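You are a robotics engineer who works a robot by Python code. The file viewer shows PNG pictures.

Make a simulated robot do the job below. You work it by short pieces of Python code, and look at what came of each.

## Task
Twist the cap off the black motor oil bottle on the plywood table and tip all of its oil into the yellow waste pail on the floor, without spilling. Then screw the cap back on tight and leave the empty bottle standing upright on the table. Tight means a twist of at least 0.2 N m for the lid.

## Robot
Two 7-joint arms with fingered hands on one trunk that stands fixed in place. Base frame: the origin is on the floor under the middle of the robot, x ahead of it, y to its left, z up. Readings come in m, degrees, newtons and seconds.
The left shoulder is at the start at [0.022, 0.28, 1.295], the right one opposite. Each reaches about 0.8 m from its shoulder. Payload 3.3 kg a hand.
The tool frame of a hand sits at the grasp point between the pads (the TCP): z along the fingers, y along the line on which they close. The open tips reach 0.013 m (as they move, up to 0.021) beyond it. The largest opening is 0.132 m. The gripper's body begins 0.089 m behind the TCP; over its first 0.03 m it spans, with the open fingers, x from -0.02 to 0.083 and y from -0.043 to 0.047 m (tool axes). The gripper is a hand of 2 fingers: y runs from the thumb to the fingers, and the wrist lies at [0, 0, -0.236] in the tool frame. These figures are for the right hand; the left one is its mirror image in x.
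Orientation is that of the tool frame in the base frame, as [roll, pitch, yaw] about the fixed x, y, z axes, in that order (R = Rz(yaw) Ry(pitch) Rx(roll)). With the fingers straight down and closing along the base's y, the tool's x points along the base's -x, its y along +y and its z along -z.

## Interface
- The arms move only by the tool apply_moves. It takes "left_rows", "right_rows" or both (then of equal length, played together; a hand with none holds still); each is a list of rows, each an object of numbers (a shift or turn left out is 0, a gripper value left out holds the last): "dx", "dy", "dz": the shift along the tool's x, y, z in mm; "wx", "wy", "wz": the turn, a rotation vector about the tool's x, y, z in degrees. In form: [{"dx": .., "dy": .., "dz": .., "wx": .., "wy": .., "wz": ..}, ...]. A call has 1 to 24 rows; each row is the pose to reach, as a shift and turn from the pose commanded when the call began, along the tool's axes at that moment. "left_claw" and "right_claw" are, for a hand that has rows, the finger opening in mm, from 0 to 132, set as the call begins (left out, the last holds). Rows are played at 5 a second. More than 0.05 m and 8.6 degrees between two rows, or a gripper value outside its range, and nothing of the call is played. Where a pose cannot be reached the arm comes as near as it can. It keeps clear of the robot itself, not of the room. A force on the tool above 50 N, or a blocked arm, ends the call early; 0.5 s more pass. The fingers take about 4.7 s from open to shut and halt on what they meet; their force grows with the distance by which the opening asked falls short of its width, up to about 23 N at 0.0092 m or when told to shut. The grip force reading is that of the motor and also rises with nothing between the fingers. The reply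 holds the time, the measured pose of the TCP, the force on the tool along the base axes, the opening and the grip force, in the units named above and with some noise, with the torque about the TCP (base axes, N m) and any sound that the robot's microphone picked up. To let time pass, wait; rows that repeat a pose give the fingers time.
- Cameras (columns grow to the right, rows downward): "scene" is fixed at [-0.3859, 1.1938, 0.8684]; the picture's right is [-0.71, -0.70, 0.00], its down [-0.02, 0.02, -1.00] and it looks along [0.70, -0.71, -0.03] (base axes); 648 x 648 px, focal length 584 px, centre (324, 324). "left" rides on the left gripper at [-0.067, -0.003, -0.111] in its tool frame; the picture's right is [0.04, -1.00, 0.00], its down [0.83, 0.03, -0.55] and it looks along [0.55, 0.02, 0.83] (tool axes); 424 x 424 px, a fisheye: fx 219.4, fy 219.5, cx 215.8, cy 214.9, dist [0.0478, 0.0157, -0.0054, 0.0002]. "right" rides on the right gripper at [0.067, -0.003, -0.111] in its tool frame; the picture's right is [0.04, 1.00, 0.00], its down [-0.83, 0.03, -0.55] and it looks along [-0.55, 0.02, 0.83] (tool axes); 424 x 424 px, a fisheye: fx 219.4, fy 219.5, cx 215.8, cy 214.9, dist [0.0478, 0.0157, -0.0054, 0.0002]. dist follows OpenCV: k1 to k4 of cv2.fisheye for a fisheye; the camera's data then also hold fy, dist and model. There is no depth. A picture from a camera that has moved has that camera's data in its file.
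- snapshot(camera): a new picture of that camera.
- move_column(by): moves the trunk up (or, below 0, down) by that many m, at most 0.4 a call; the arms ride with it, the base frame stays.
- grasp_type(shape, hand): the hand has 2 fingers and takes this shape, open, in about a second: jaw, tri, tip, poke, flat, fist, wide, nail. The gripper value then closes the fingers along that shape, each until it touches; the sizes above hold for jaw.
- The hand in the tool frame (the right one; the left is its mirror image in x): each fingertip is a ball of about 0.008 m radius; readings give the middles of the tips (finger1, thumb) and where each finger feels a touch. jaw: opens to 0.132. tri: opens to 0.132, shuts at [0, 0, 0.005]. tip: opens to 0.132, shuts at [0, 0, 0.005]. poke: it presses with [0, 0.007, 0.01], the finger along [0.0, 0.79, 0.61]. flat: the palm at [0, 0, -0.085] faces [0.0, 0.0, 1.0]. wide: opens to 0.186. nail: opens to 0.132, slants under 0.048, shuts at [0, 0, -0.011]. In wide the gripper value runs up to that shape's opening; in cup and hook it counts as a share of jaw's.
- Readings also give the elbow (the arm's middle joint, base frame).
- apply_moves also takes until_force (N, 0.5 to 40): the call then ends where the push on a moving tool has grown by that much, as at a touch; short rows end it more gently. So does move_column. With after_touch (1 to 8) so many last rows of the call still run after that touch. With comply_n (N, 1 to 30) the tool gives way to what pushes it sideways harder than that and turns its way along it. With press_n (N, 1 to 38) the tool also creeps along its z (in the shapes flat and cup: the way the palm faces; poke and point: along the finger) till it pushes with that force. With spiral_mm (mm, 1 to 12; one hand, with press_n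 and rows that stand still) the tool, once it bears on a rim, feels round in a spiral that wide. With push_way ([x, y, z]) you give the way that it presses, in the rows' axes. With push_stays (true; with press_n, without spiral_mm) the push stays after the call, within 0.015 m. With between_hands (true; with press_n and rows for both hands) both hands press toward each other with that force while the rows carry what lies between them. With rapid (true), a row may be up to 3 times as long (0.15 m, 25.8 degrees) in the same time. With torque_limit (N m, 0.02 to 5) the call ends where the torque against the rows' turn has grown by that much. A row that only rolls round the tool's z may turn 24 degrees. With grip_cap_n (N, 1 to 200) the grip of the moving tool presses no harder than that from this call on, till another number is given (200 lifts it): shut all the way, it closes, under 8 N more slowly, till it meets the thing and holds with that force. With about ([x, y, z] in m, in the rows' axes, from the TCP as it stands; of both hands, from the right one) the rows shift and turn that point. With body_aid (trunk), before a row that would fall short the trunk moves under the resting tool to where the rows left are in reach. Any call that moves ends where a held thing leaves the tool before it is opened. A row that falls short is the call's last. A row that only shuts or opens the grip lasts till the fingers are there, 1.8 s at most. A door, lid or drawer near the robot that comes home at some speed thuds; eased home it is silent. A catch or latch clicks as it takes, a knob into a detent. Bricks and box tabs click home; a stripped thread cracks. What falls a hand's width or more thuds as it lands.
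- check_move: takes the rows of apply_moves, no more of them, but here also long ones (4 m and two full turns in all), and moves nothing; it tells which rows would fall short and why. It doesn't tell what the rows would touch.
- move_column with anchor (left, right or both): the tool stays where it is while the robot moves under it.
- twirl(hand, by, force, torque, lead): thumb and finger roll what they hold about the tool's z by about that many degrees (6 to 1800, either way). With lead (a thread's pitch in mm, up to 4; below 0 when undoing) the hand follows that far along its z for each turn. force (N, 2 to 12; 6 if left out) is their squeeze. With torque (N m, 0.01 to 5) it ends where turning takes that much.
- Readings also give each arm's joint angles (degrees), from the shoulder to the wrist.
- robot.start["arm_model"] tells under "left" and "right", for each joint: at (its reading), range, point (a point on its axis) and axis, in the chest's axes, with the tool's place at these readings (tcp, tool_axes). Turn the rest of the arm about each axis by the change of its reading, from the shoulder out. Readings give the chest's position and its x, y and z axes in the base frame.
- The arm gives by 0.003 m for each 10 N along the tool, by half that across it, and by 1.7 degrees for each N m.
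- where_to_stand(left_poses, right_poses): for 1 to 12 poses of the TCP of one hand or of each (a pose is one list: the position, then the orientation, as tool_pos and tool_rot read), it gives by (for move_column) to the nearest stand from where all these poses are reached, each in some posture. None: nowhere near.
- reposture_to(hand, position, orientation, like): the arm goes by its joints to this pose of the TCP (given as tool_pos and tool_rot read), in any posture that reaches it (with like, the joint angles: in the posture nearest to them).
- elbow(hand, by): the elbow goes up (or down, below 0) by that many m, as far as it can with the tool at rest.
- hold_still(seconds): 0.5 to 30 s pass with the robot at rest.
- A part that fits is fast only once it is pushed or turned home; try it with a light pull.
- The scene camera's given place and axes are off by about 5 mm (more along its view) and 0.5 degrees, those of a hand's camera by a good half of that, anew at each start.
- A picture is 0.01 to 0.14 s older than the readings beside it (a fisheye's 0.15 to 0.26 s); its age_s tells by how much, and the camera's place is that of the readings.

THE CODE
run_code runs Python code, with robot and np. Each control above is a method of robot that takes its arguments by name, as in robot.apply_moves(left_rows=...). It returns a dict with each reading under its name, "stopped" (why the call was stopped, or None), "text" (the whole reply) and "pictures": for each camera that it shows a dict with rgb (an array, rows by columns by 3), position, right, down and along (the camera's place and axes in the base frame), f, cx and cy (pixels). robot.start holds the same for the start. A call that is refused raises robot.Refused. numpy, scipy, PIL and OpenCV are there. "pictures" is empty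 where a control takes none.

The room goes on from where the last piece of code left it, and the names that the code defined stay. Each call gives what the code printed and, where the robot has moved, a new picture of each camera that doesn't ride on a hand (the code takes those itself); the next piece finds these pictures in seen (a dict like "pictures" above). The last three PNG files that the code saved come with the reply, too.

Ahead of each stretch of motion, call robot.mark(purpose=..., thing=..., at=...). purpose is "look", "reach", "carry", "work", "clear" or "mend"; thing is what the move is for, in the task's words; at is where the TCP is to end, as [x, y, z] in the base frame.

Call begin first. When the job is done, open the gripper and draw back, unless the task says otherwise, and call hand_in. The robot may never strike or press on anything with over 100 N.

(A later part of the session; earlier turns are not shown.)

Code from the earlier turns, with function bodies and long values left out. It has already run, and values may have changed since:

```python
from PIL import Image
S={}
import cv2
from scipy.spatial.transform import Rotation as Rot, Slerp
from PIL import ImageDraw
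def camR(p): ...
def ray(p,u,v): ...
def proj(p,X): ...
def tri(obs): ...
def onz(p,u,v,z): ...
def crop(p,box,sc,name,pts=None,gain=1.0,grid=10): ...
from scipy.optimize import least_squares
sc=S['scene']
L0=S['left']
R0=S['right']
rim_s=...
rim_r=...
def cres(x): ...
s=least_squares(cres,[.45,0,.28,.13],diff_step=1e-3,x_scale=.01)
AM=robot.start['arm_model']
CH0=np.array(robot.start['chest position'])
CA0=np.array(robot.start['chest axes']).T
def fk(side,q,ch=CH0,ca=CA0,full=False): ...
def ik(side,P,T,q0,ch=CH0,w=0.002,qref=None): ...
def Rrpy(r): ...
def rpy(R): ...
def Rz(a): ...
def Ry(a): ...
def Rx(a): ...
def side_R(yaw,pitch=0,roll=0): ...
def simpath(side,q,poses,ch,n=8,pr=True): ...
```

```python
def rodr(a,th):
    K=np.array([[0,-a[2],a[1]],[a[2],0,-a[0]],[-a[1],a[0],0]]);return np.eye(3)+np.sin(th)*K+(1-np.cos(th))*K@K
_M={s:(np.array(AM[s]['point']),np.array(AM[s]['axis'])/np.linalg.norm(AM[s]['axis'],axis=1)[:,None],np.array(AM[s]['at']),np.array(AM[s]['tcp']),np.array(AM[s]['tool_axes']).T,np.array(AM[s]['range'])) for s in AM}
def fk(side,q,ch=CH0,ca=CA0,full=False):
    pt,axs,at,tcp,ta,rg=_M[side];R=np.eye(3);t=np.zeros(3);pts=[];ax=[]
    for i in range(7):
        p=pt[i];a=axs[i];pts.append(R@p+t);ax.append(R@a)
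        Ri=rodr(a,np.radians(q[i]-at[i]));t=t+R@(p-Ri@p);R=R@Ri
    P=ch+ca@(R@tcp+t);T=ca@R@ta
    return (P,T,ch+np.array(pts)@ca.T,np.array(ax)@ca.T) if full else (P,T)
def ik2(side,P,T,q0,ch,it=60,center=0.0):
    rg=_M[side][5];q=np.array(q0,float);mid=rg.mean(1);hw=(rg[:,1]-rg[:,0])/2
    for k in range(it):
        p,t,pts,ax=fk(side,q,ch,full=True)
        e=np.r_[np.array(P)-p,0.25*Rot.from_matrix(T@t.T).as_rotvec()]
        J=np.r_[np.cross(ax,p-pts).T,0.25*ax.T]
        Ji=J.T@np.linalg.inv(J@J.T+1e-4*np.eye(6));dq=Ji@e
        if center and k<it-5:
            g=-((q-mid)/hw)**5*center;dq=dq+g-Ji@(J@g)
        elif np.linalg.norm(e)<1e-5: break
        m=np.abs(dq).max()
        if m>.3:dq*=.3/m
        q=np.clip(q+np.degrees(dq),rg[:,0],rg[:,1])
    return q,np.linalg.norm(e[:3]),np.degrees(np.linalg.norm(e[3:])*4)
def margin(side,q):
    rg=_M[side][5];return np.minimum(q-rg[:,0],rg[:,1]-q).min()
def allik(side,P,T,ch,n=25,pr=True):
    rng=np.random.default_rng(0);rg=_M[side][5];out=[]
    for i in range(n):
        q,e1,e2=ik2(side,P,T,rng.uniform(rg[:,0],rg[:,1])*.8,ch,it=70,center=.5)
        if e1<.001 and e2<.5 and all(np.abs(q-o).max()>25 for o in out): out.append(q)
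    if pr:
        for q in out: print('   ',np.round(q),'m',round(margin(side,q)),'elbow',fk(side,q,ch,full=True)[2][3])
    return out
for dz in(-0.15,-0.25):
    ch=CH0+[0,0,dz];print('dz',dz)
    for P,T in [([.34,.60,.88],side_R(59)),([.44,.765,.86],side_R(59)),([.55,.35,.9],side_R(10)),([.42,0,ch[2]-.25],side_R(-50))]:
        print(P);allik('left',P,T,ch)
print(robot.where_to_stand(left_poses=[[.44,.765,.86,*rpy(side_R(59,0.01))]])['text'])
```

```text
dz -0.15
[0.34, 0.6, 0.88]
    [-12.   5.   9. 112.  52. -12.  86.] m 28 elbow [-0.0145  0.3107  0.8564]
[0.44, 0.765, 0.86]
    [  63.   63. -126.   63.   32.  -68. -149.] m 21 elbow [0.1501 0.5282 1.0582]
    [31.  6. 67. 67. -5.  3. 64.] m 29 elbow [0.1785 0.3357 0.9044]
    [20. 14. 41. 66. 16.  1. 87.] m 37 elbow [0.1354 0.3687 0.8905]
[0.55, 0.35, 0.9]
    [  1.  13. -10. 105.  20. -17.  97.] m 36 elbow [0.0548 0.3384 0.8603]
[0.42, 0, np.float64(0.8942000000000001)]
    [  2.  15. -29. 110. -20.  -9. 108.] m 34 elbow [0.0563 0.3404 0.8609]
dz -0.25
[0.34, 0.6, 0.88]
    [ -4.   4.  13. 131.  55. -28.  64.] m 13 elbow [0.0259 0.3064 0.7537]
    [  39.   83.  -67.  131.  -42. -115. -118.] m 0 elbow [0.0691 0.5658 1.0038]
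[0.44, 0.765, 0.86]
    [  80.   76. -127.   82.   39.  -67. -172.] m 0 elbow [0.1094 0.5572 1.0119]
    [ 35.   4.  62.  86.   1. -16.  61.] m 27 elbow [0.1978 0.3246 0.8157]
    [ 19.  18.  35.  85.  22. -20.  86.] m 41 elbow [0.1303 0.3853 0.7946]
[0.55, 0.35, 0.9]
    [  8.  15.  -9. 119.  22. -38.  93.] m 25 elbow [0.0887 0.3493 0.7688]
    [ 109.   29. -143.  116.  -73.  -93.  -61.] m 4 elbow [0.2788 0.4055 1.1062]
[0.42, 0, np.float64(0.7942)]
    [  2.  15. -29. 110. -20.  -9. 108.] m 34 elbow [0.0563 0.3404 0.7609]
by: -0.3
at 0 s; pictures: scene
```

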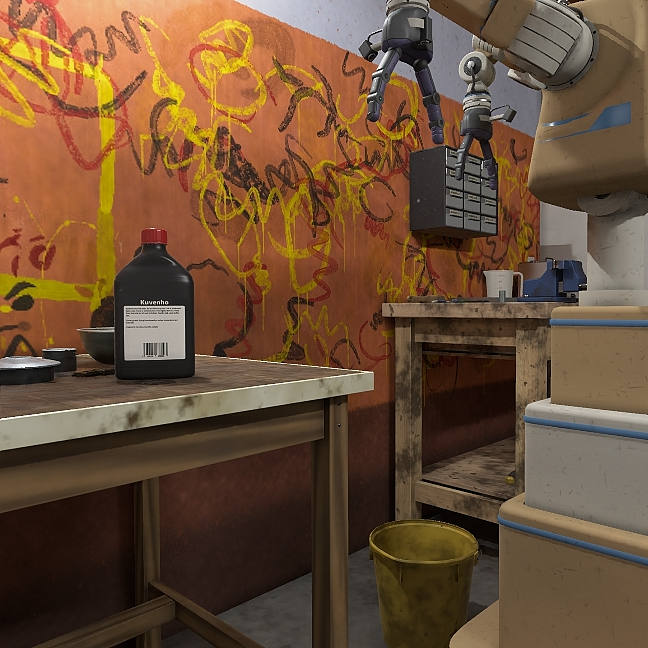

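```python
q0=np.array(AM['left']['at'])
Ppre=np.array([.345,.605,1.02])
for seed in ([-12,5,9,112,52,-12,86],[10,5,45,112,30,-12,60],[-10,20,9,112,52,-12,100]):
    q1,e1,e2=ik2('left',Ppre,side_R(59),seed,CH0);print(np.round(q1),e1,e2)
    P0=fk('left',q0)[0];u=(Ppre-P0)/np.linalg.norm(Ppre-P0)
    for s in np.linspace(0,1,11):
        P,T,pts,_=fk('left',q0+(q1-q0)*s,full=True);d=P-P0
        print('  ',round(s,1),P,'z',T[:,2],'dev',round(np.linalg.norm(d-u*np.clip(d@u,0,np.linalg.norm(Ppre-P0))),3),'elb',pts[3])
# right arm over cap
ch=CH0+[0,0,-.15]
for P in ([.36,.0,1.0],[.40,0,.97],[.42,-.05,1.0],[.45,-.05,.95],[.36,.05,.97]):
    q,e1,e2=ik2('right',P,Rrpy([180,0,180]),AM['right']['at'],ch,it=80,center=.3);print(P,np.round(q),round(e1,4),round(e2,1),margin('right',q))
```

```text
[-11.   6.  10. 109.  51. -11.  88.] 8.538907770996739e-07 0.00027716071161258704
   0.0 [0.1018 0.5248 1.1247] z [ 0.0016  0.0023 -0.9999] dev 0.0 elb [0.2357 0.3655 1.4751]
   0.1 [0.0475 0.5746 1.1455] z [-0.2715  0.1913 -0.9432] dev 0.077 elb [0.2728 0.3615 1.421 ]
   0.2 [0.0118 0.6184 1.1901] z [-0.506   0.371  -0.7786] dev 0.145 elb [0.2964 0.3571 1.3594]
   0.3 [0.0047 0.6544 1.2477] z [-0.6575  0.5343 -0.5312] dev 0.203 elb [0.3051 0.3525 1.2935]
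   0.4 [0.0303 0.681  1.3036] z [-0.6968  0.6748 -0.243 ] dev 0.248 elb [0.298  0.3475 1.2269]
   0.5 [0.0858 0.6969 1.3423] z [-0.6154  0.7874  0.0344] dev 0.278 elb [0.2753 0.3424 1.1633]
   0.6 [0.1618 0.7014 1.3503] z [-0.428   0.8685  0.2501] dev 0.292 elb [0.2379 0.3369 1.1064]
   0.7 [0.2431 0.6941 1.3195] z [-0.1702  0.9156  0.3641] dev 0.277 elb [0.1877 0.3313 1.0597]
   0.8 [0.3117 0.6752 1.2485] z [0.1082 0.9285 0.3552] dev 0.222 elb [0.1273 0.3256 1.026 ]
   0.9 [0.3503 0.6451 1.144 ] z [0.3529 0.9081 0.2255] dev 0.127 elb [0.06   0.3196 1.0077]
   1.0 [0.345 0.605 1.02 ] z [ 0.5151  0.8572 -0.    ] dev 0.0 elb [-0.0101  0.3136  1.0062]
[ -3. -15.  36. 111.  22.  -5.  77.] 7.764232044142893e-07 0.0002587631228342751
   0.0 [0.1018 0.5248 1.1247] z [ 0.0016  0.0023 -0.9999] dev 0.0 elb [0.2357 0.3655 1.4751]
   0.1 [0.0519 0.5707 1.1427] z [-0.2842  0.1851 -0.9407] dev 0.07 elb [0.2738 0.3518 1.4249]
   0.2 [0.0209 0.6127 1.1817] z [-0.5189  0.3629 -0.7739] dev 0.132 elb [0.2994 0.3377 1.3664]
   0.3 [0.0166 0.6486 1.2311] z [-0.6634  0.528  -0.5301] dev 0.184 elb [0.3109 0.3234 1.303 ]
   0.4 [0.0417 0.6765 1.2778] z [-0.6948  0.6734 -0.2527] dev 0.224 elb [0.3071 0.309  1.2381]
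   0.5 [0.0928 0.6946 1.3087] z [-0.61    0.7924  0.0096] dev 0.251 elb [0.2883 0.2943 1.1755]
   0.6 [0.1614 0.7016 1.3128] z [-0.4261  0.8796  0.2112] dev 0.263 elb [0.2553 0.2796 1.1189]
   0.7 [0.2348 0.6963 1.2838] z [-0.1771  0.9313  0.3183] dev 0.247 elb [0.2099 0.2647 1.0716]
   0.8 [0.2985 0.6784 1.2209] z [0.0929 0.9448 0.314 ] dev 0.197 elb [0.1548 0.2499 1.0363]
   0.9 [0.3388 0.6478 1.1295] z [0.3372 0.9197 0.2009] dev 0.113 elb [0.0933 0.235  1.015 ]
   1.0 [0.345 0.605 1.02 ] z [ 0.5151  0.8572 -0.    ] dev 0.0 elb [0.029  0.2202 1.0088]
[-12.  11.   4. 108.  58. -13.  91.] 1.2502665119012946e-06 0.00036898695979235385
   0.0 [0.1018 0.5248 1.1247] z [ 0.0016  0.0023 -0.9999] dev 0.0 elb [0.2357 0.3655 1.4751]
   0.1 [0.0468 0.5758 1.1461] z [-0.2668  0.1936 -0.944 ] dev 0.078 elb [0.2722 0.3638 1.4207]
   0.2 [0.0102 0.6202 1.1921] z [-0.4999  0.3749 -0.7807] dev 0.148 elb [0.2952 0.3617 1.359 ]
   0.3 [0.0026 0.6563 1.2516] z [-0.6523  0.5388 -0.5331] dev 0.208 elb [0.3033 0.3592 1.2933]
   0.4 [0.0286 0.6826 1.3098] z [-0.693   0.6787 -0.2431] dev 0.254 elb [0.2958 0.3565 1.2271]
   0.5 [0.0855 0.6978 1.3503] z [-0.6121  0.7899  0.0372] dev 0.285 elb [0.2727 0.3535 1.164 ]
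   0.6 [0.1634 0.7015 1.3591] z [-0.424   0.8689  0.2555] dev 0.299 elb [0.2352 0.3502 1.1078]
   0.7 [0.2466 0.6933 1.3274] z [-0.1647  0.9141  0.3706] dev 0.284 elb [0.185  0.3467 1.0616]
   0.8 [0.3162 0.6739 1.2543] z [0.1145 0.9256 0.3607] dev 0.227 elb [0.1247 0.3431 1.0286]
   0.9 [0.3537 0.644  1.1468] z [0.3578 0.9055 0.2283] dev 0.13 elb [0.0577 0.3394 1.0108]
   1.0 [0.345 0.605 1.02 ] z [ 0.5151  0.8572 -0.    ] dev 0.0 elb [-0.0122  0.3356  1.0098]
[0.36, 0.0, 1.0] [ 132.  -14. -114.   77.  -65.   47.   92.] 0.0 0.0 9.006629190194017
[0.4, 0, 0.97] [ 126.  -18. -121.   64.  -65.   48.   84.] 0.0 0.0 4.558236798584712
[0.42, -0.05, 1.0] [ 129.  -12. -124.   67.  -66.   51.   78.] 0.0 0.0 11.29551680237274
[0.45, -0.05, 0.95] [ 120.  -15. -128.   56.  -66.   48.   72.] 0.0 0.0 7.803005235325452
[0.36, 0.05, 0.97] [ 128.  -23. -118.   65.  -62.   49.   94.] 0.0135 2.1 0.0
at 0 s; pictures: none, as the robot has not moved
```

```python
q1,_,_=ik2('left',Ppre,side_R(59),[-12,5,9,112,52,-12,86],CH0)
qq=None
for s in np.linspace(0,1,21):
    T=fk('left',q0+(q1-q0)*s)[1];k=Rot.from_matrix(T).as_quat()
    if qq is None: k0=k
    elif k@qq<0:k=-k
    qq=k
print('homotopy',k0@qq)
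def interp(P0,T0,P1,T1,n):
    sl=Slerp([0,1],Rot.from_matrix([T0,T1]));return [(np.array(P0)+(np.array(P1)-P0)*s,sl(s).as_matrix()) for s in np.linspace(0,1,n+1)[1:]]
def torows(P0,T0,poses):
    rows=[]
    for P,T in poses:
        d=T0.T@(np.array(P)-P0)*1000;w=np.degrees(Rot.from_matrix(T0.T@T).as_rotvec())
        rows.append(dict(zip(['dx','dy','dz','wx','wy','wz'],map(float,[*d,*w]))))
    return rows
P0=np.array(robot.start['left_tool_pos']);T0=Rrpy(robot.start['left_tool_rot'])
for P in ([.345,.605,1.02],[.345,.605,1.10]):
    r=robot.check_move(left_rows=torows(P0,T0,interp(P0,T0,P,side_R(59),16)));print(r)
for P in ([.42,-.05,1.0],[.42,-.1,.95]):
    print(P);allik('right',P,Rrpy([180,0,180]),ch,n=30)
print('start family');allik('left',P0,T0,CH0,n=40)
```

```text
homotopy 0.6161781677066955
{'stopped': None, 'text': 'left hand would fall short: row 4, 5, 6, 7, 8, 9, 10, 11, 12, 13, 14, 15, 16 (row 4: joint 4 at its end (1 is at the shoulder); short by 0.014 m and 5.0 degrees; another posture of the arm reaches the last pose; with body_aid the robot looks for a place from which the rows are in reach)\nleft fingertips at the last pose, as now bent (base frame): [[0.283, 0.647, 1.022], [0.411, 0.57, 1.022]]', 'left hand would fall short': 'row 4, 5, 6, 7, 8, 9, 10, 11, 12, 13, 14, 15, 16 (row 4: joint 4 at its end (1 is at the shoulder); short by 0.014 m and 5.0 degrees; another posture of the arm reaches the last pose; with body_aid the robot looks for a place from which the rows are in reach)', 'left fingertips at the last pose, as now bent (base frame)': [[0.283, 0.647, 1.022], [0.411, 0.57, 1.022]], 'pictures': {}}
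{'stopped': None, 'text': 'left hand would fall short: row 4, 5, 6, 7, 8, 9, 10, 11, 12, 13, 14, 15, 16 (row 4: joint 4 at its end (1 is at the shoulder); short by 0.007 m and 3.0 degrees; another posture of the arm reaches the last pose; with body_aid the robot looks for a place from which the rows are in reach)\nleft fingertips at the last pose, as now bent (base frame): [[0.283, 0.647, 1.102], [0.411, 0.57, 1.102]]', 'left hand would fall short': 'row 4, 5, 6, 7, 8, 9, 10, 11, 12, 13, 14, 15, 16 (row 4: joint 4 at its end (1 is at the shoulder); short by 0.007 m and 3.0 degrees; another posture of the arm reaches the last pose; with body_aid the robot looks for a place from which the rows are in reach)', 'left fingertips at the last pose, as now bent (base frame)': [[0.283, 0.647, 1.102], [0.411, 0.57, 1.102]], 'pictures': {}}
[0.42, -0.05, 1.0]
    [ 129.  -12. -124.   67.  -66.   51.   78.] m 11 elbow [ 0.2497 -0.1983  1.3087]
[0.42, -0.1, 0.95]
    [ 122.    0. -119.   80.  -68.   36.   78.] m 16 elbow [ 0.2764 -0.2576  1.2868]
start family
    [ 133.   11.   77.  134.   60.   31. -159.] m 10 elbow [0.2231 0.3609 1.4912]
    [  40.  140.  -44.  134.  -67.   30. -165.] m 7 elbow [-0.098   0.4807  1.4712]
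at 0 s; pictures: scene
```

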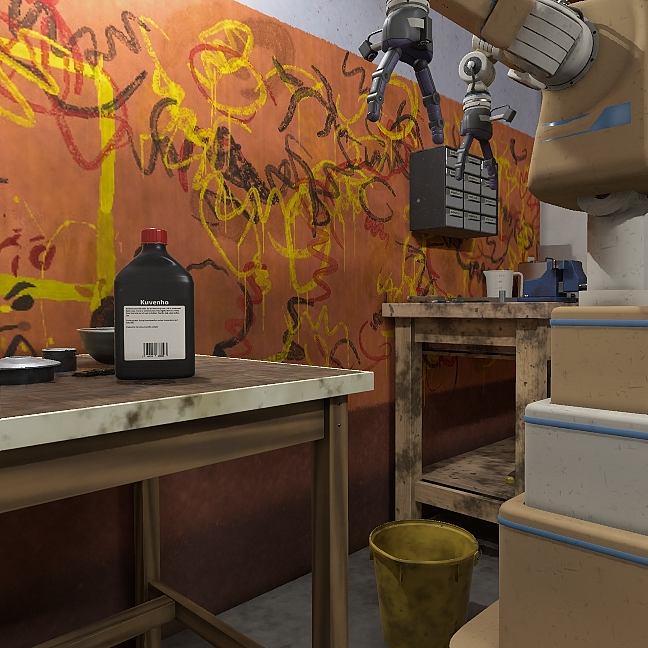

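```python
for nm,(u,v),x in[('A dist',(255,652),-.011),('A mid',(222,768),-.012),('A base',(325,1095),-.013),('B dist',(1022,624),-.011),('B mid',(1043,739),-.012),('B base',(925,1085),-.013),('A tip',(293,625),0),('B tip',(985,600),0),('A in',(385,1020),-0.003),('B in',(865,1000),-0.003),('palm',(630,1110),-.018)]:
    o,d=ray(L0,u/3-.33,v/3-.33);o=T0.T@(o-P0);d=T0.T@d;print(nm,o+d*(x-o[0])/d[0])
def maxdev(qa,qb):
    A=fk('left',qa)[0];B=fk('left',qb)[0];Ln=np.linalg.norm(B-A);u=(B-A)/Ln;m=0
    for s in np.linspace(0,1,21):
        d=fk('left',qa+(qb-qa)*s)[0]-A;m=max(m,np.linalg.norm(d-u*np.clip(d@u,0,Ln)))
    return m
for P,pit in[([.345,.605,1.02],0),([.345,.605,1.02],20),([.345,.605,1.02],35),([.345,.605,1.08],0),([.345,.605,1.08],20),([.36,.63,1.15],0)]:
    for seed in([-12,5,9,112,52,-12,86],[15,0,55,112,10,10,60]):
        q,e1,e2=ik2('left',P,side_R(59,pit),seed,CH0);print(P,pit,np.round(q),round(e1,4),round(maxdev(q0,q),3))
```

```text
A dist [-0.011   0.0731 -0.0234]
A mid [-0.012   0.0616 -0.0544]
A base [-0.013   0.0293 -0.0956]
B dist [-0.011  -0.0632 -0.0227]
B mid [-0.012  -0.051  -0.0529]
B base [-0.013  -0.0207 -0.0947]
A tip [0.     0.0826 0.0041]
B tip [ 0.     -0.0711  0.0045]
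A in [-0.003   0.0303 -0.0835]
B in [-0.003  -0.0202 -0.0815]
palm [-0.018   0.0031 -0.0963]
[0.345, 0.605, 1.02] 0 [-11.   6.  10. 109.  51. -11.  88.] 0.0 0.292
[0.345, 0.605, 1.02] 0 [  5. -23.  50. 111.   8.  -4.  71.] 0.0 0.251
[0.345, 0.605, 1.02] 20 [ -3.   5.  15. 122.  58. -43.  67.] 0.0 0.281
[0.345, 0.605, 1.02] 20 [ 16. -23.  50. 123.  23. -37.  53.] 0.0 0.234
[0.345, 0.605, 1.02] 35 [ 20.   0.  26. 122.  84. -57.  21.] 0.0 0.216
[0.345, 0.605, 1.02] 35 [ 41. -20.  58. 124.  54. -50.   9.] 0.0 0.17
[0.345, 0.605, 1.08] 0 [ -9.   7.  10. 121.  54. -20.  77.] 0.0 0.285
[0.345, 0.605, 1.08] 0 [  7. -23.  47. 123.  11. -16.  66.] 0.0 0.245
[0.345, 0.605, 1.08] 20 [ 10.   1.  18. 130.  71. -49.  39.] 0.0 0.239
[0.345, 0.605, 1.08] 20 [ 27. -23.  49. 131.  36. -46.  32.] 0.0 0.203
[0.36, 0.63, 1.15] 0 [  1.  11.  14. 126.  56. -34.  66.] 0.0 0.283
[0.36, 0.63, 1.15] 0 [ 19. -18.  48. 127.  14. -30.  56.] 0.0 0.243
at 0 s; pictures: none, as the robot has not moved
```

```python
LOG=[];cur={}
def show(r,keys=('tool_pos','tool_rot','wrist_force','moment','width','grasp_force','joint angles')):
    LOG.append(r);cur.update({k:v for k,v in r.items() if k!='pictures'});print(r['text'])
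def snap(c):
    return robot.snapshot(camera=c)['pictures'][c]
def save(p,name,sc=3,gain=1.0):
    a=255*(p['rgb']/255.)**(1/gain)
    Image.fromarray(a.astype(np.uint8)).resize((p['rgb'].shape[1]*sc,p['rgb'].shape[0]*sc),Image.BICUBIC).save(name)
P=[.345,.605,1.07];T=side_R(59,27)
q,e1,e2=ik2('left',P,T,[30,-12,48,128,50,-50,20],CH0);print(np.round(q),e1,maxdev(q0,q))
robot.mark(purpose='reach',thing='black motor oil bottle',at=[.425,.737,.88])
try:
    r=robot.reposture_to(hand='left',position=P,orientation=list(map(float,rpy(T))),like=list(map(float,q)));show(r)
    L1=snap('left');save(L1,'l1.png',gain=1.4)
except robot.Refused as e: print('refused',e)
```

```text
[ 34. -18.  46. 130.  57. -50.  13.] 1.4610751691796666e-06 0.17954956162775437
refused it found no way there; nothing moved
at 0 s; pictures: scene
```

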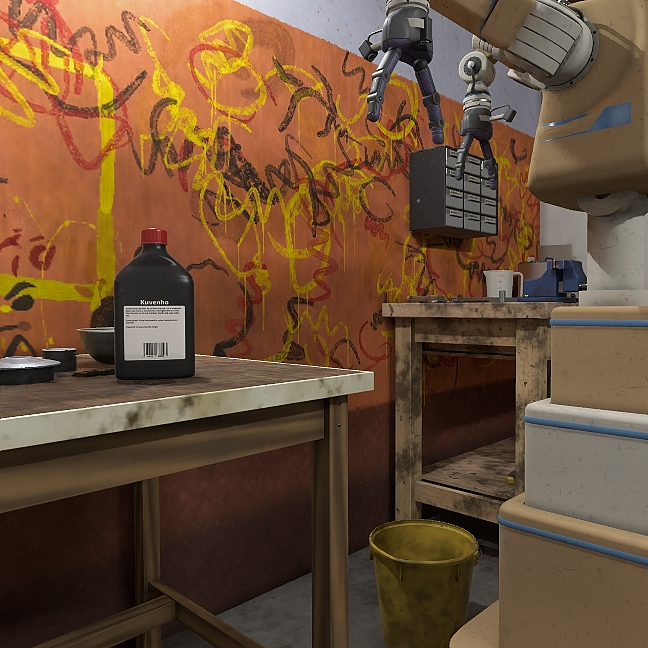

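```python
res=[]
for P in ([.345,.605,1.02],[.345,.605,1.07],[.37,.645,1.09],[.30,.53,.97],[.30,.53,.92],[.32,.56,.95],[.27,.60,.97],[.27,.68,1.05],[.27,.68,1.0],[.3,.66,1.05]):
    for pit in (0,15,25,35,45):
        for j2 in (3,12):
            T=side_R(59,pit);rg=_M['left'][5]
            def f(q):
                p,t=fk('left',q);return np.r_[(p-P)*10,Rot.from_matrix(t@T.T).as_rotvec()*2,.02*(q[1]-j2)]
            s=least_squares(f,[10,j2,25,110,55,-30,50],bounds=(rg[:,0]+1,rg[:,1]-1))
            if s.cost<1e-5: res.append((maxdev(q0,s.x),P,pit,s.x))
res.sort(key=lambda a:a[0])
for d,P,pit,q in res[:30]: print(round(d,3),P,pit,np.round(q),round(margin('left',q)))
```

```text
0.224 [0.345, 0.605, 1.07] 25 [ 15.   3.  18. 129.  83. -53.  27.] 1
0.228 [0.37, 0.645, 1.09] 25 [ 25.   3.  29. 120.  71. -56.  28.] 13
0.246 [0.37, 0.645, 1.09] 25 [ 20.  12.  19. 119.  81. -59.  33.] 3
0.255 [0.3, 0.53, 0.97] 25 [-14.   3.  -3. 128.  76. -36.  65.] 8
0.263 [0.27, 0.6, 0.97] 35 [-12.   3.  24. 130.  58. -61.  65.] 14
0.265 [0.3, 0.53, 0.97] 15 [-19.   3.  -5. 122.  69. -21.  79.] 15
0.265 [0.345, 0.605, 1.07] 15 [  1.   3.  15. 128.  61. -42.  57.] 16
0.265 [0.3, 0.66, 1.05] 25 [  2.   3.  38. 128.  40. -62.  64.] 16
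0.267 [0.32, 0.56, 0.95] 35 [ -4.   3.   9. 122.  73. -52.  58.] 11
0.267 [0.3, 0.53, 0.97] 0 [-20.   3.  -7. 107.  66.   1.  94.] 18
0.268 [0.345, 0.605, 1.02] 25 [  3.   3.  18. 123.  64. -49.  56.] 20
0.269 [0.27, 0.6, 0.97] 0 [-25.   3.  11. 107.  50.  -1. 100.] 26
0.27 [0.3, 0.53, 0.92] 35 [-12.   3.   2. 122.  73. -46.  68.] 11
0.27 [0.37, 0.645, 1.09] 15 [ 10.   3.  26. 121.  50. -46.  57.] 23
0.275 [0.27, 0.6, 0.97] 15 [-25.   3.  15. 121.  47. -26.  91.] 23
0.275 [0.27, 0.6, 0.97] 25 [-21.   3.  19. 127.  48. -44.  83.] 17
0.276 [0.27, 0.6, 0.97] 35 [-16.  12.  15. 129.  67. -62.  69.] 15
0.277 [0.3, 0.53, 0.97] 15 [-17.  12. -15. 121.  80. -23.  81.] 4
0.277 [0.345, 0.605, 1.07] 15 [ -1.  12.   7. 127.  72. -43.  59.] 12
0.277 [0.3, 0.53, 0.92] 25 [-18.   3.  -2. 117.  66. -31.  82.] 18
0.278 [0.3, 0.53, 0.92] 0 [-17.   3.  -8.  91.  68.   6. 105.] 16
0.279 [0.3, 0.53, 0.92] 15 [-20.   3.  -5. 109.  64. -16.  91.] 20
0.28 [0.32, 0.56, 0.95] 25 [-12.   3.   6. 119.  62. -37.  76.] 22
0.281 [0.32, 0.56, 0.95] 35 [ -5.  12.   1. 121.  83. -55.  61.] 1
0.281 [0.27, 0.6, 0.97] 0 [-26.  12.   1. 106.  62.  -5. 105.] 22
0.282 [0.3, 0.53, 0.97] 0 [-18.  12. -18. 105.  79.  -4.  97.] 5
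0.282 [0.345, 0.605, 1.07] 0 [ -9.   3.  14. 119.  49. -18.  78.] 25
0.282 [0.32, 0.56, 0.95] 0 [-15.   3.   0.  98.  59.   2.  98.] 25
0.282 [0.27, 0.68, 1.05] 0 [-20.   3.  36. 117.  25. -17.  98.] 26
0.283 [0.345, 0.605, 1.02] 25 [ -0.  12.   9. 122.  73. -52.  60.] 11
at 0 s; pictures: none, as the robot has not moved
```

```python
def ikj2(P,T,j2,ch=CH0):
    rg=_M['left'][5]
    def f(q):
        p,t=fk('left',q,ch);return np.r_[(p-P)*10,Rot.from_matrix(t@T.T).as_rotvec()*2,.02*(q[1]-j2)]
    s=least_squares(f,[10,j2,25,110,55,-30,50],bounds=(rg[:,0]+1,rg[:,1]-1));return s.x,s.cost
done=False
for P,pit,j2 in [([.345,.605,1.03],0,6),([.345,.605,1.05],15,4),([.345,.605,1.04],24,3),([.37,.645,1.09],25,3),([.37,.645,1.09],25,-4),([.385,.67,1.10],27,2)]:
    T=side_R(59,pit+.01);q,c=ikj2(P,T,j2);print(P,pit,np.round(q),c,maxdev(q0,q))
    if c>1e-4: continue
    try:
        r=robot.reposture_to(hand='left',position=P,orientation=list(map(float,rpy(T))),like=list(map(float,q)));show(r);done=True
        L1=snap('left');save(L1,'l1.png',gain=1.4);break
    except robot.Refused as e: print('refused',e)
```

```text
[0.345, 0.605, 1.03] 0 [-11.   6.  10. 111.  52. -13.  87.] 1.3700222340910856e-21 0.2912772902907523
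t: 5.7
left_tool_pos: [0.3452, 0.6055, 1.0311]
left_tool_rot: [144.8, 89.8, -156.1]
left_wrist_force: [1.0, 0.2, -1.0]
left_moment: [0.02, 0.02, 0.02]
left_width: 0.1321
left_grasp_force: 0.0
left_shape: jaw
left_fingertips: [[0.0001, 0.0737, 0.0038], [-0.0001, -0.0744, 0.0045]]
left_joint angles: [-11.3, 4.1, 11.3, 112.6, 50.0, -12.5, 84.9]
left_elbow: [-0.0096, 0.3049, 1.0044]
right_tool_pos: [0.2828, 0.0312, 1.1486]
right_tool_rot: [-179.9, -0.1, -179.9]
right_wrist_force: [-0.6, 0.0, 0.7]
right_moment: [-0.01, -0.02, 0.02]
right_width: 0.132
right_grasp_force: 0.1
right_shape: jaw
right_fingertips: [[-0.0007, 0.0739, 0.0039], [0.0, -0.0739, 0.0052]]
right_joint angles: [124.2, -14.6, -89.4, 85.7, -83.7, 33.2, 102.4]
right_elbow: [0.249, -0.1787, 1.4469]
trunk travel left (down, up): [-0.576, 0.185]
chest position: [0.0057, 0.0018, 1.2938]
chest axes: [[1.0, 0.0, -0.0096], [0.0, 1.0, -0.0017], [0.0096, 0.0017, 1.0]]
at 6 s; pictures: scene, l1.png
```

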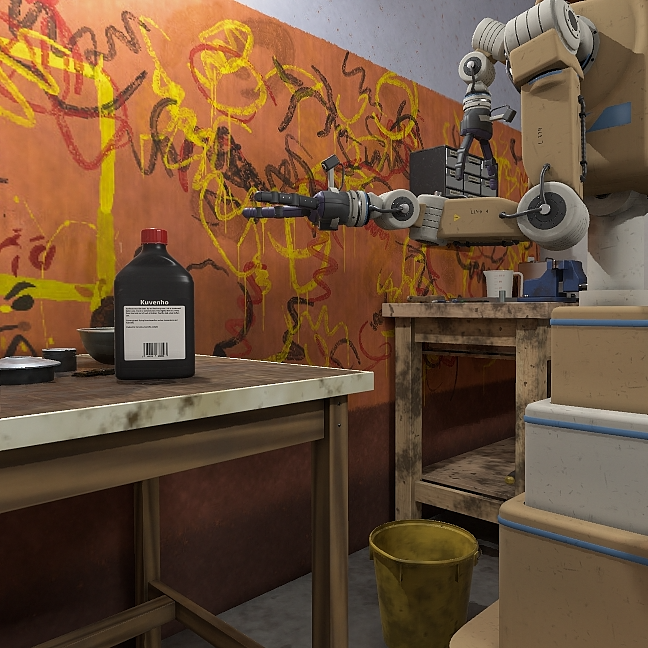

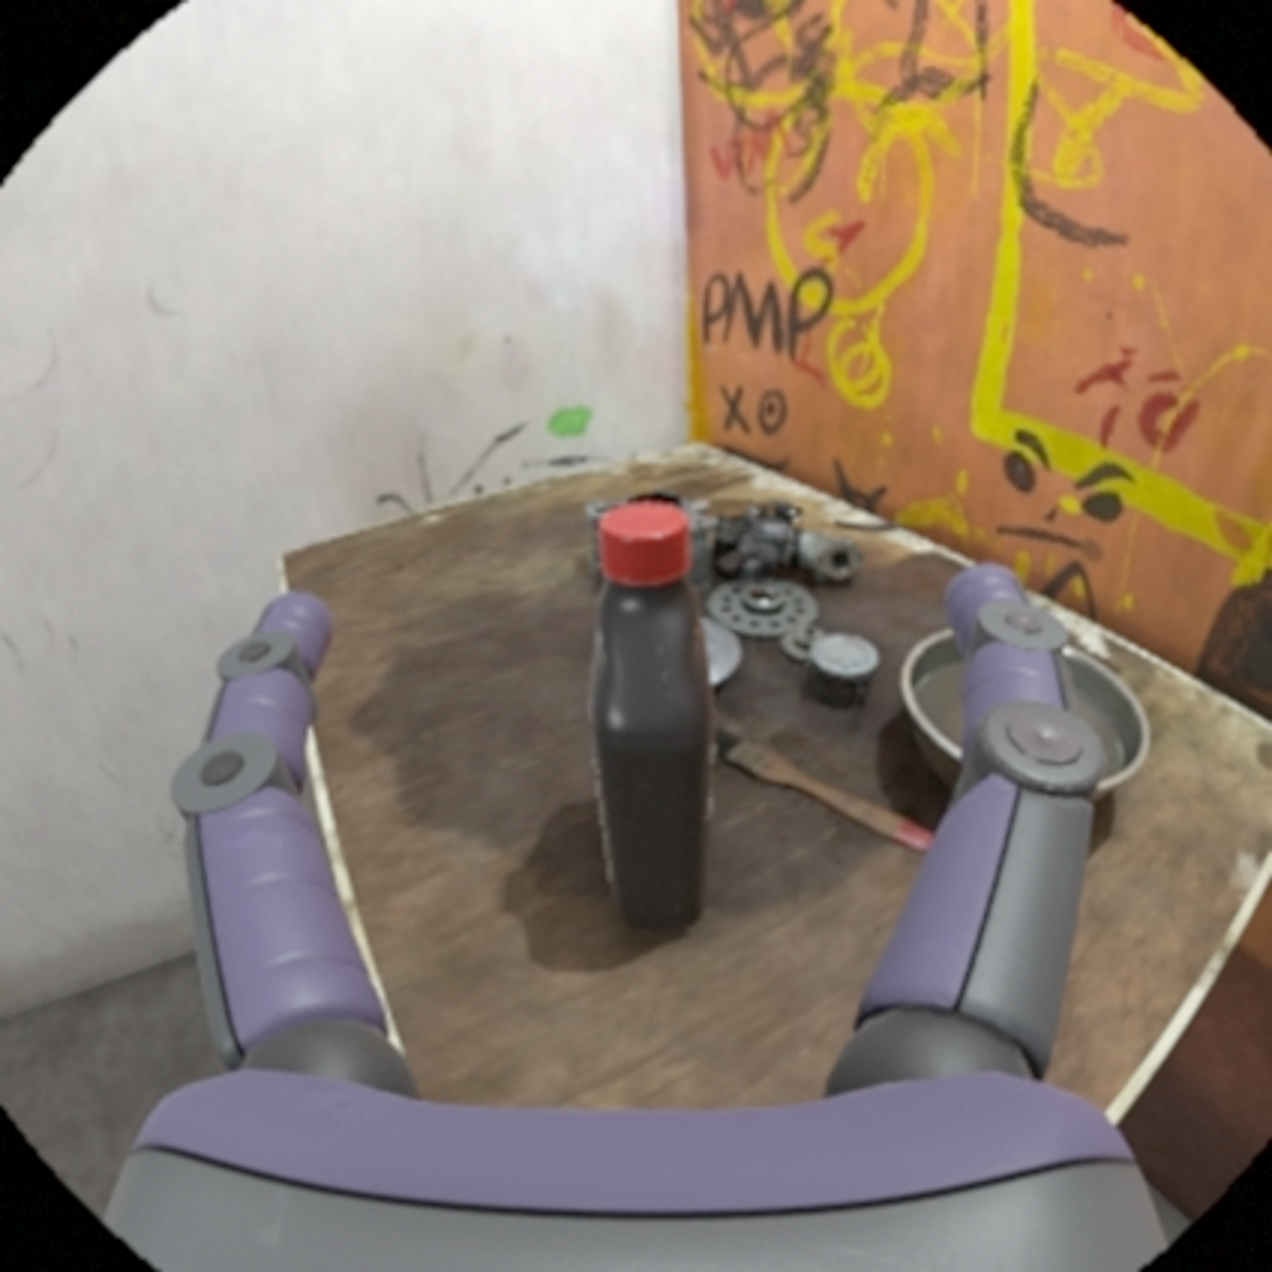

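```python
print('cap top',tri([(sc,153.7,228.8),(L1,645/3-.33,521/3-.33)]))
print('near foot',onz(L1,662/3,928/3,.76))
robot.mark(purpose='reach',thing='black motor oil bottle',at=[.425,.737,.88])
r=robot.move_column(by=-0.15);show(r)
L2=snap('left');save(L2,'l2.png',gain=1.4)
crop(L1,(180,155,260,320),8,'a.png',gain=1.6)
```

```text
cap top (array([0.4207, 0.7383, 0.9882]), [0.0014716147105895217, 0.0014716147105895002])
near foot [0.3932 0.6926 0.76  ]
t: 7.1
left_tool_pos: [0.3438, 0.605, 0.9649]
left_tool_rot: [145.1, 89.8, -155.7]
left_wrist_force: [-0.3, 0.2, -0.8]
left_moment: [0.02, 0.01, 0.02]
left_width: 0.1321
left_grasp_force: 0.0
left_shape: jaw
left_fingertips: [[0.0001, 0.0737, 0.0038], [-0.0001, -0.0744, 0.0045]]
left_joint angles: [-11.1, 4.3, 11.1, 113.2, 50.3, -12.8, 84.9]
left_elbow: [-0.0113, 0.3067, 0.9361]
right_tool_pos: [0.2819, 0.0308, 1.0808]
right_tool_rot: [-179.9, -0.1, 180.0]
right_wrist_force: [-0.5, 0.2, -0.3]
right_moment: [-0.01, -0.02, 0.02]
right_width: 0.132
right_grasp_force: 0.2
right_shape: jaw
right_fingertips: [[-0.0007, 0.0739, 0.0039], [0.0, -0.0739, 0.0052]]
right_joint angles: [124.8, -14.5, -89.1, 86.2, -83.8, 33.0, 102.9]
right_elbow: [0.251, -0.1778, 1.3817]
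right hand out of reach, approached as far as the arm can: row 1 (row 1: the arm would meet the robot's body; short by 0.084 m and 0.0 degrees)
trunk travel left (down, up): [-0.509, 0.251]
chest position: [0.0064, 0.0027, 1.2268]
chest axes: [[0.9998, 0.0, -0.0199], [0.0, 1.0, -0.0016], [0.0199, 0.0016, 0.9998]]
at 7 s; pictures: scene, l2.png, a.png
```

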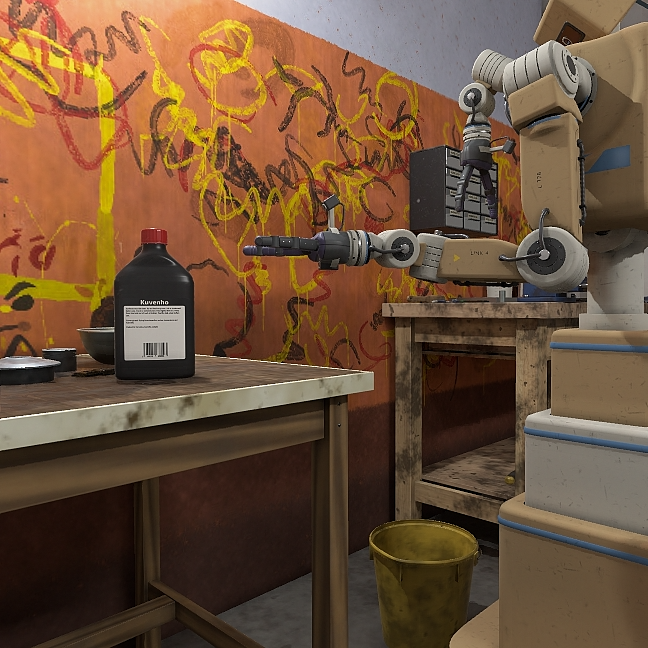

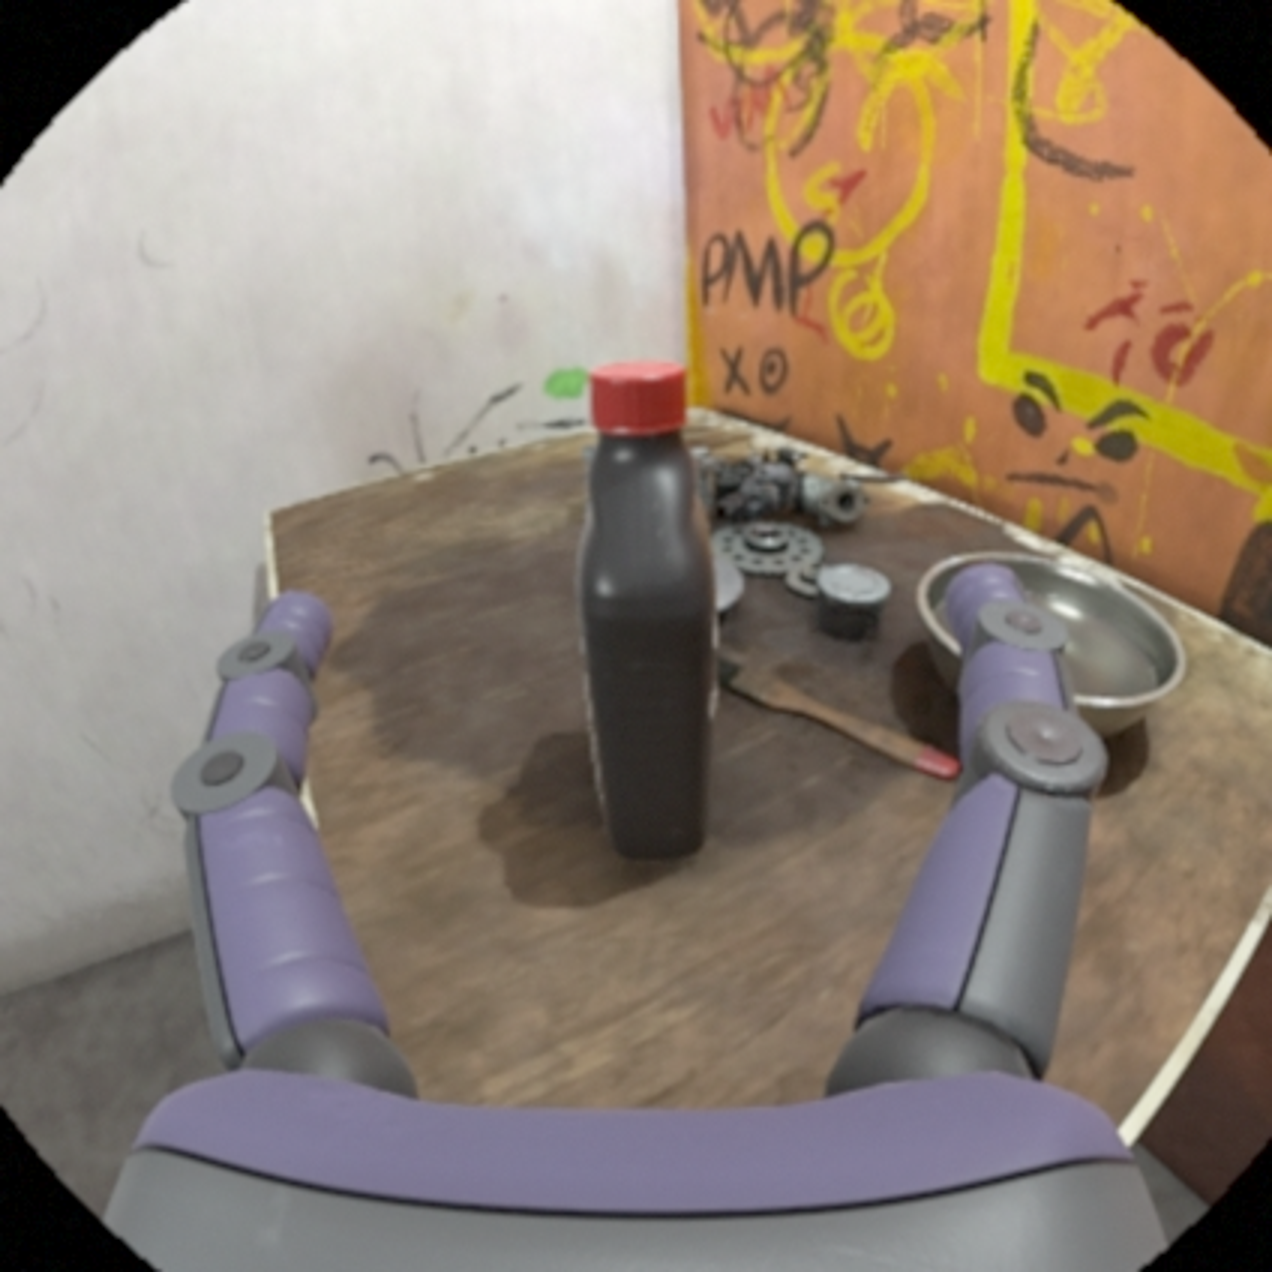

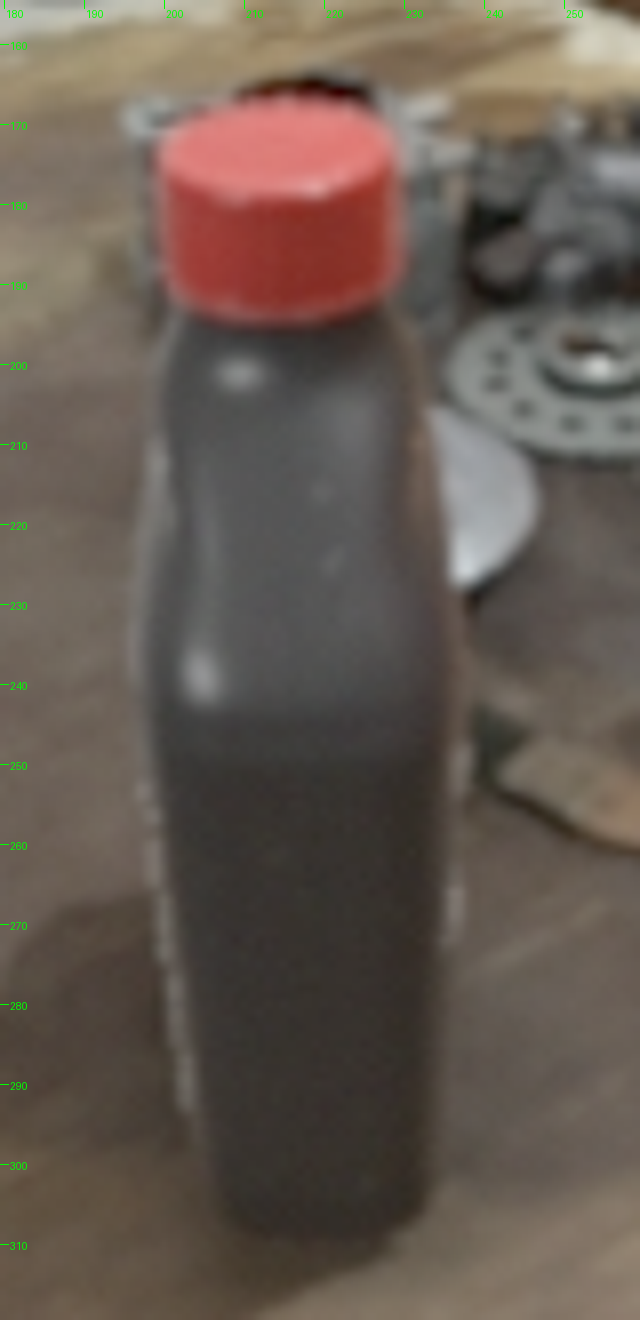

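```python
def redmask(p):
    a=p['rgb'].astype(float);return (a[...,0]>1.9*a[...,1])&(a[...,0]>1.9*a[...,2])&(a[...,1]<1.35*a[...,2]+5)&(a[...,0]>50)
for p in(L1,L2):
    n,lab,st,ce=cv2.connectedComponentsWithStats(redmask(p).astype(np.uint8));i=1+np.argmax(st[1:,4]);print(st[i],ce[i])
    p['capc']=ce[i]
print(tri([(L1,*L1['capc']),(L2,*L2['capc'])]),tri([(L1,*L1['capc']),(L2,*L2['capc']),(sc,153.7,235.8)]))
print(onz(L2,660/3,857/3,.76),tri([(L1,220,309),(L2,219.5,285.3)]))
crop(L2,(180,112,260,292),7,'a.png',gain=1.8)
sc2=seen['scene']
Tl=Rrpy(cur['left_tool_rot']);Pl=np.array(cur['left_tool_pos'])
tips=Pl+np.array(cur['left_fingertips'])@Tl.T
crop(sc2,(235,190,365,280),9,'b.png',pts=proj(sc2,np.r_[tips,[L2['position']]]),gain=1.5)
print(robot.check_move(left_rows=torows(Pl,Tl,interp(Pl,Tl,[.42,.737,.875],side_R(59),6)))['text'])
```

```text
[200 166  30  30 754] [214.6525 180.8594]
[197 123  31  23 554] [211.991  134.1552]
(array([0.4245, 0.7478, 0.9712]), [0.0010673896759848048, 0.0010673896759848076]) (array([0.4194, 0.739 , 0.9761]), [0.00122704043277451, 0.002713060222937229, 0.0027508187943570974])
[0.3939 0.6956 0.76  ] (array([0.3869, 0.684 , 0.7784]), [0.0002795095862753679, 0.00027950958627546204])
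every row is in reach
left fingertips at the last pose, as now bent (base frame): [[0.361, 0.78, 0.874], [0.489, 0.702, 0.874]]
at 7 s; pictures: scene, a.png, b.png
```

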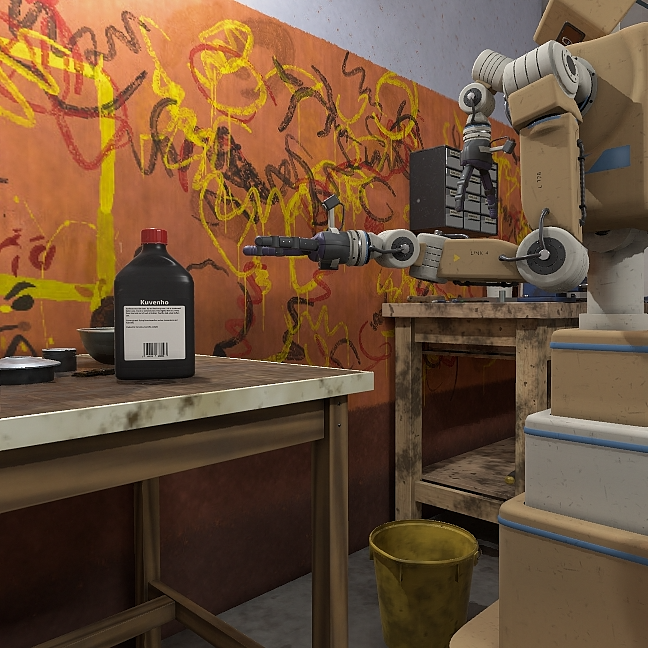

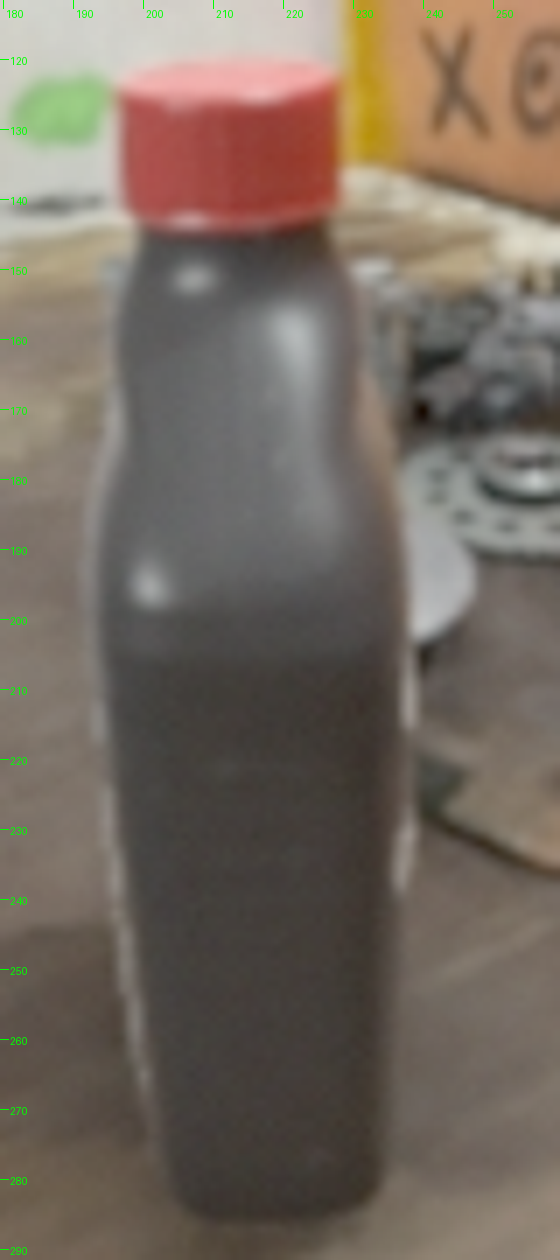

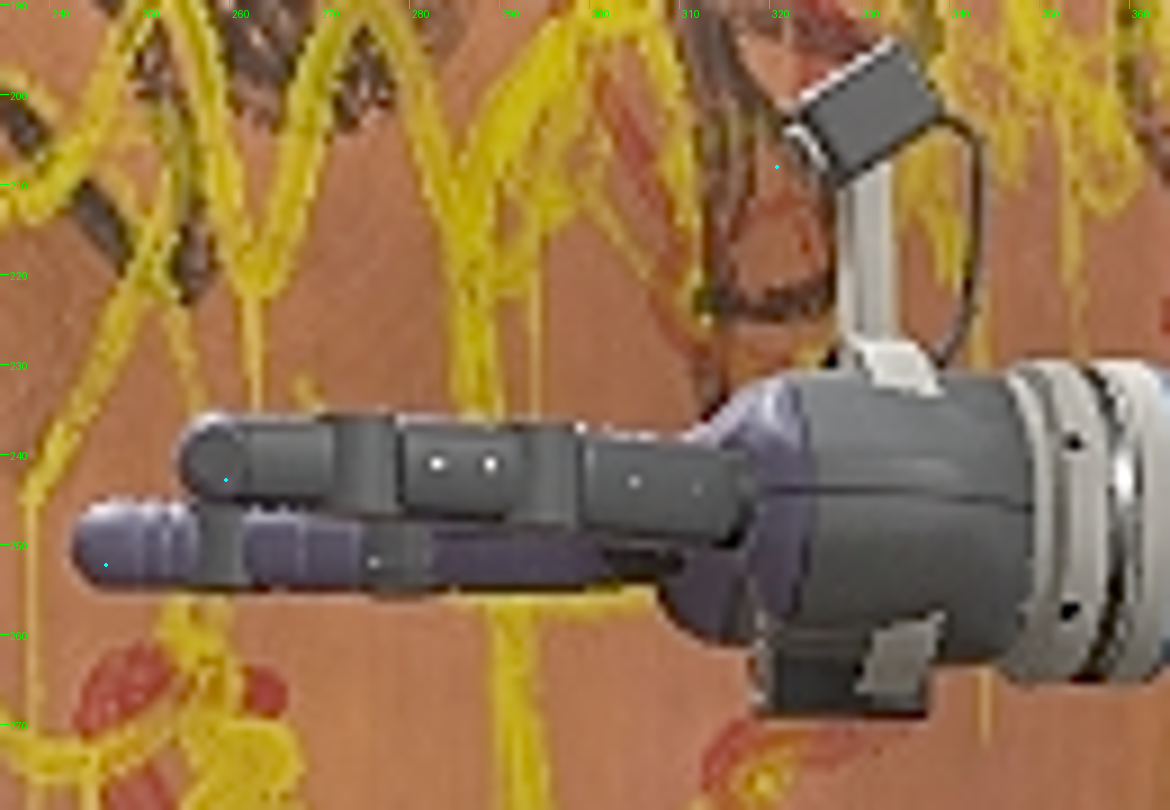

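```python
for p,r in((L0,robot.start),(L1,LOG[0]),(L2,LOG[1])):
    T=Rrpy(r['left_tool_rot']);print(T.T@(p['position']-r['left_tool_pos']),(T.T@camR(p)).T.round(3).tolist())
T=Rrpy(robot.start['right_tool_rot']);print(T.T@(R0['position']-robot.start['right_tool_pos']),(T.T@camR(R0)).T.round(3).tolist())
def tray(p,P,T,u,v):
    o,d=ray(p,u,v);return T.T@(o-P),T.T@d
for nm,(u,v),x in[('A dist',(255,652),-.011),('B dist',(1022,624),-.011),('A mid',(222,768),-.012),('B mid',(1043,739),-.012),('A tip',(293,625),0),('B tip',(985,600),0)]:
    o,d=tray(L2,Pl,Tl,u/3-.33,v/3-.33);print(nm,o+d*(x-o[0])/d[0])
C,_=tri([(L1,214.3,172.8),(L2,212.2,123.3),(sc,153.2,230.8)]);print('cap top',C,Tl.T@(C-Pl))
zc=(Tl.T@(C-Pl))[2]
for nm,u,v,z in[('capL',196.6,130,zc),('capR',228.2,129,zc),('labL',194,225,zc-.03),('labR',238.8,222,zc-.03),('footL',203,279,zc-.045),('footR',234.5,278,zc-.045),('foot',219.5,285.5,zc-.053)]:
    o,d=tray(L2,Pl,Tl,u,v);print(nm,o+d*(z-o[2])/d[2])
# scene: extents on the bottle's mid plane
n=np.array([-np.sin(np.radians(59)),np.cos(np.radians(59)),0])
for nm,u,v,off in[('L',114,320,0.01),('R',194.5,320,.01),('shoulder',194,281,.01),('capbot',153.7,243,.018),('captop',153.7,228.2,.018),('capl',140.7,236,0),('capr',166.6,236,0),('neckl',142,246,0),('neckr',165.3,246,0),('bot',153,378.7,.022),('labl',123.7,330,.022),('labr',184.8,330,.022)]:
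    o,d=ray(sc,u-.5,v+2);X=o+d*((C+n*off-o)@n)/(d@n);print(nm,X,(X-C)@side_R(59)[:,2])
```

```text
[-0.0682 -0.0003 -0.1116] [[0.04, -0.999, 0.0], [0.832, 0.033, -0.554], [0.554, 0.022, 0.832]]
[-0.0663 -0.003  -0.1095] [[0.043, -0.999, -0.001], [0.831, 0.036, -0.555], [0.554, 0.023, 0.832]]
[-0.0678 -0.0022 -0.1087] [[0.044, -0.999, -0.001], [0.832, 0.037, -0.554], [0.553, 0.023, 0.833]]
[ 0.0669 -0.004  -0.1109] [[0.038, 0.999, -0.001], [-0.833, 0.031, -0.553], [-0.552, 0.022, 0.833]]
A dist [-0.011   0.0712 -0.0206]
B dist [-0.011  -0.0644 -0.0208]
A mid [-0.012   0.0597 -0.0515]
B mid [-0.012  -0.0523 -0.0506]
A tip [0.     0.0807 0.0071]
B tip [ 0.     -0.0723  0.0063]
cap top [0.4206 0.7399 0.9865] [-0.022   0.0031  0.1552]
capL [-0.0148  0.0227  0.1552]
capR [-0.0142 -0.0149  0.1552]
labL [0.1023 0.0339 0.1252]
labR [ 0.1001 -0.0254  0.1252]
footL [0.1947 0.0287 0.1102]
footR [ 0.1946 -0.0196  0.1102]
foot [0.2017 0.0037 0.1022]
L [0.4415 0.794  0.8488] 0.057039688832616786
R [0.3815 0.6942 0.8481] -0.05928952062739157
shoulder [0.3817 0.6946 0.9077] -0.05888217668924134
capbot [0.405  0.7488 0.9631] -0.0004357859887553334
captop [0.4049 0.7487 0.985 ] -0.0005965379769143252
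capl [0.4303 0.756  0.9749] 0.018816298821722935
capr [0.4109 0.7237 0.9761] -0.01887058781564811
neckl [0.4294 0.7545 0.96  ] 0.017061072675708517
neckr [0.412  0.7255 0.9608] -0.01685536753730253
bot [0.4028 0.7529 0.7614] 0.0019260914850796136
labl [0.4237 0.7878 0.8343] 0.04263845796953128
labr [0.3789 0.7131 0.8334] -0.04452152153702619
at 7 s; pictures: none, as the robot has not moved
```

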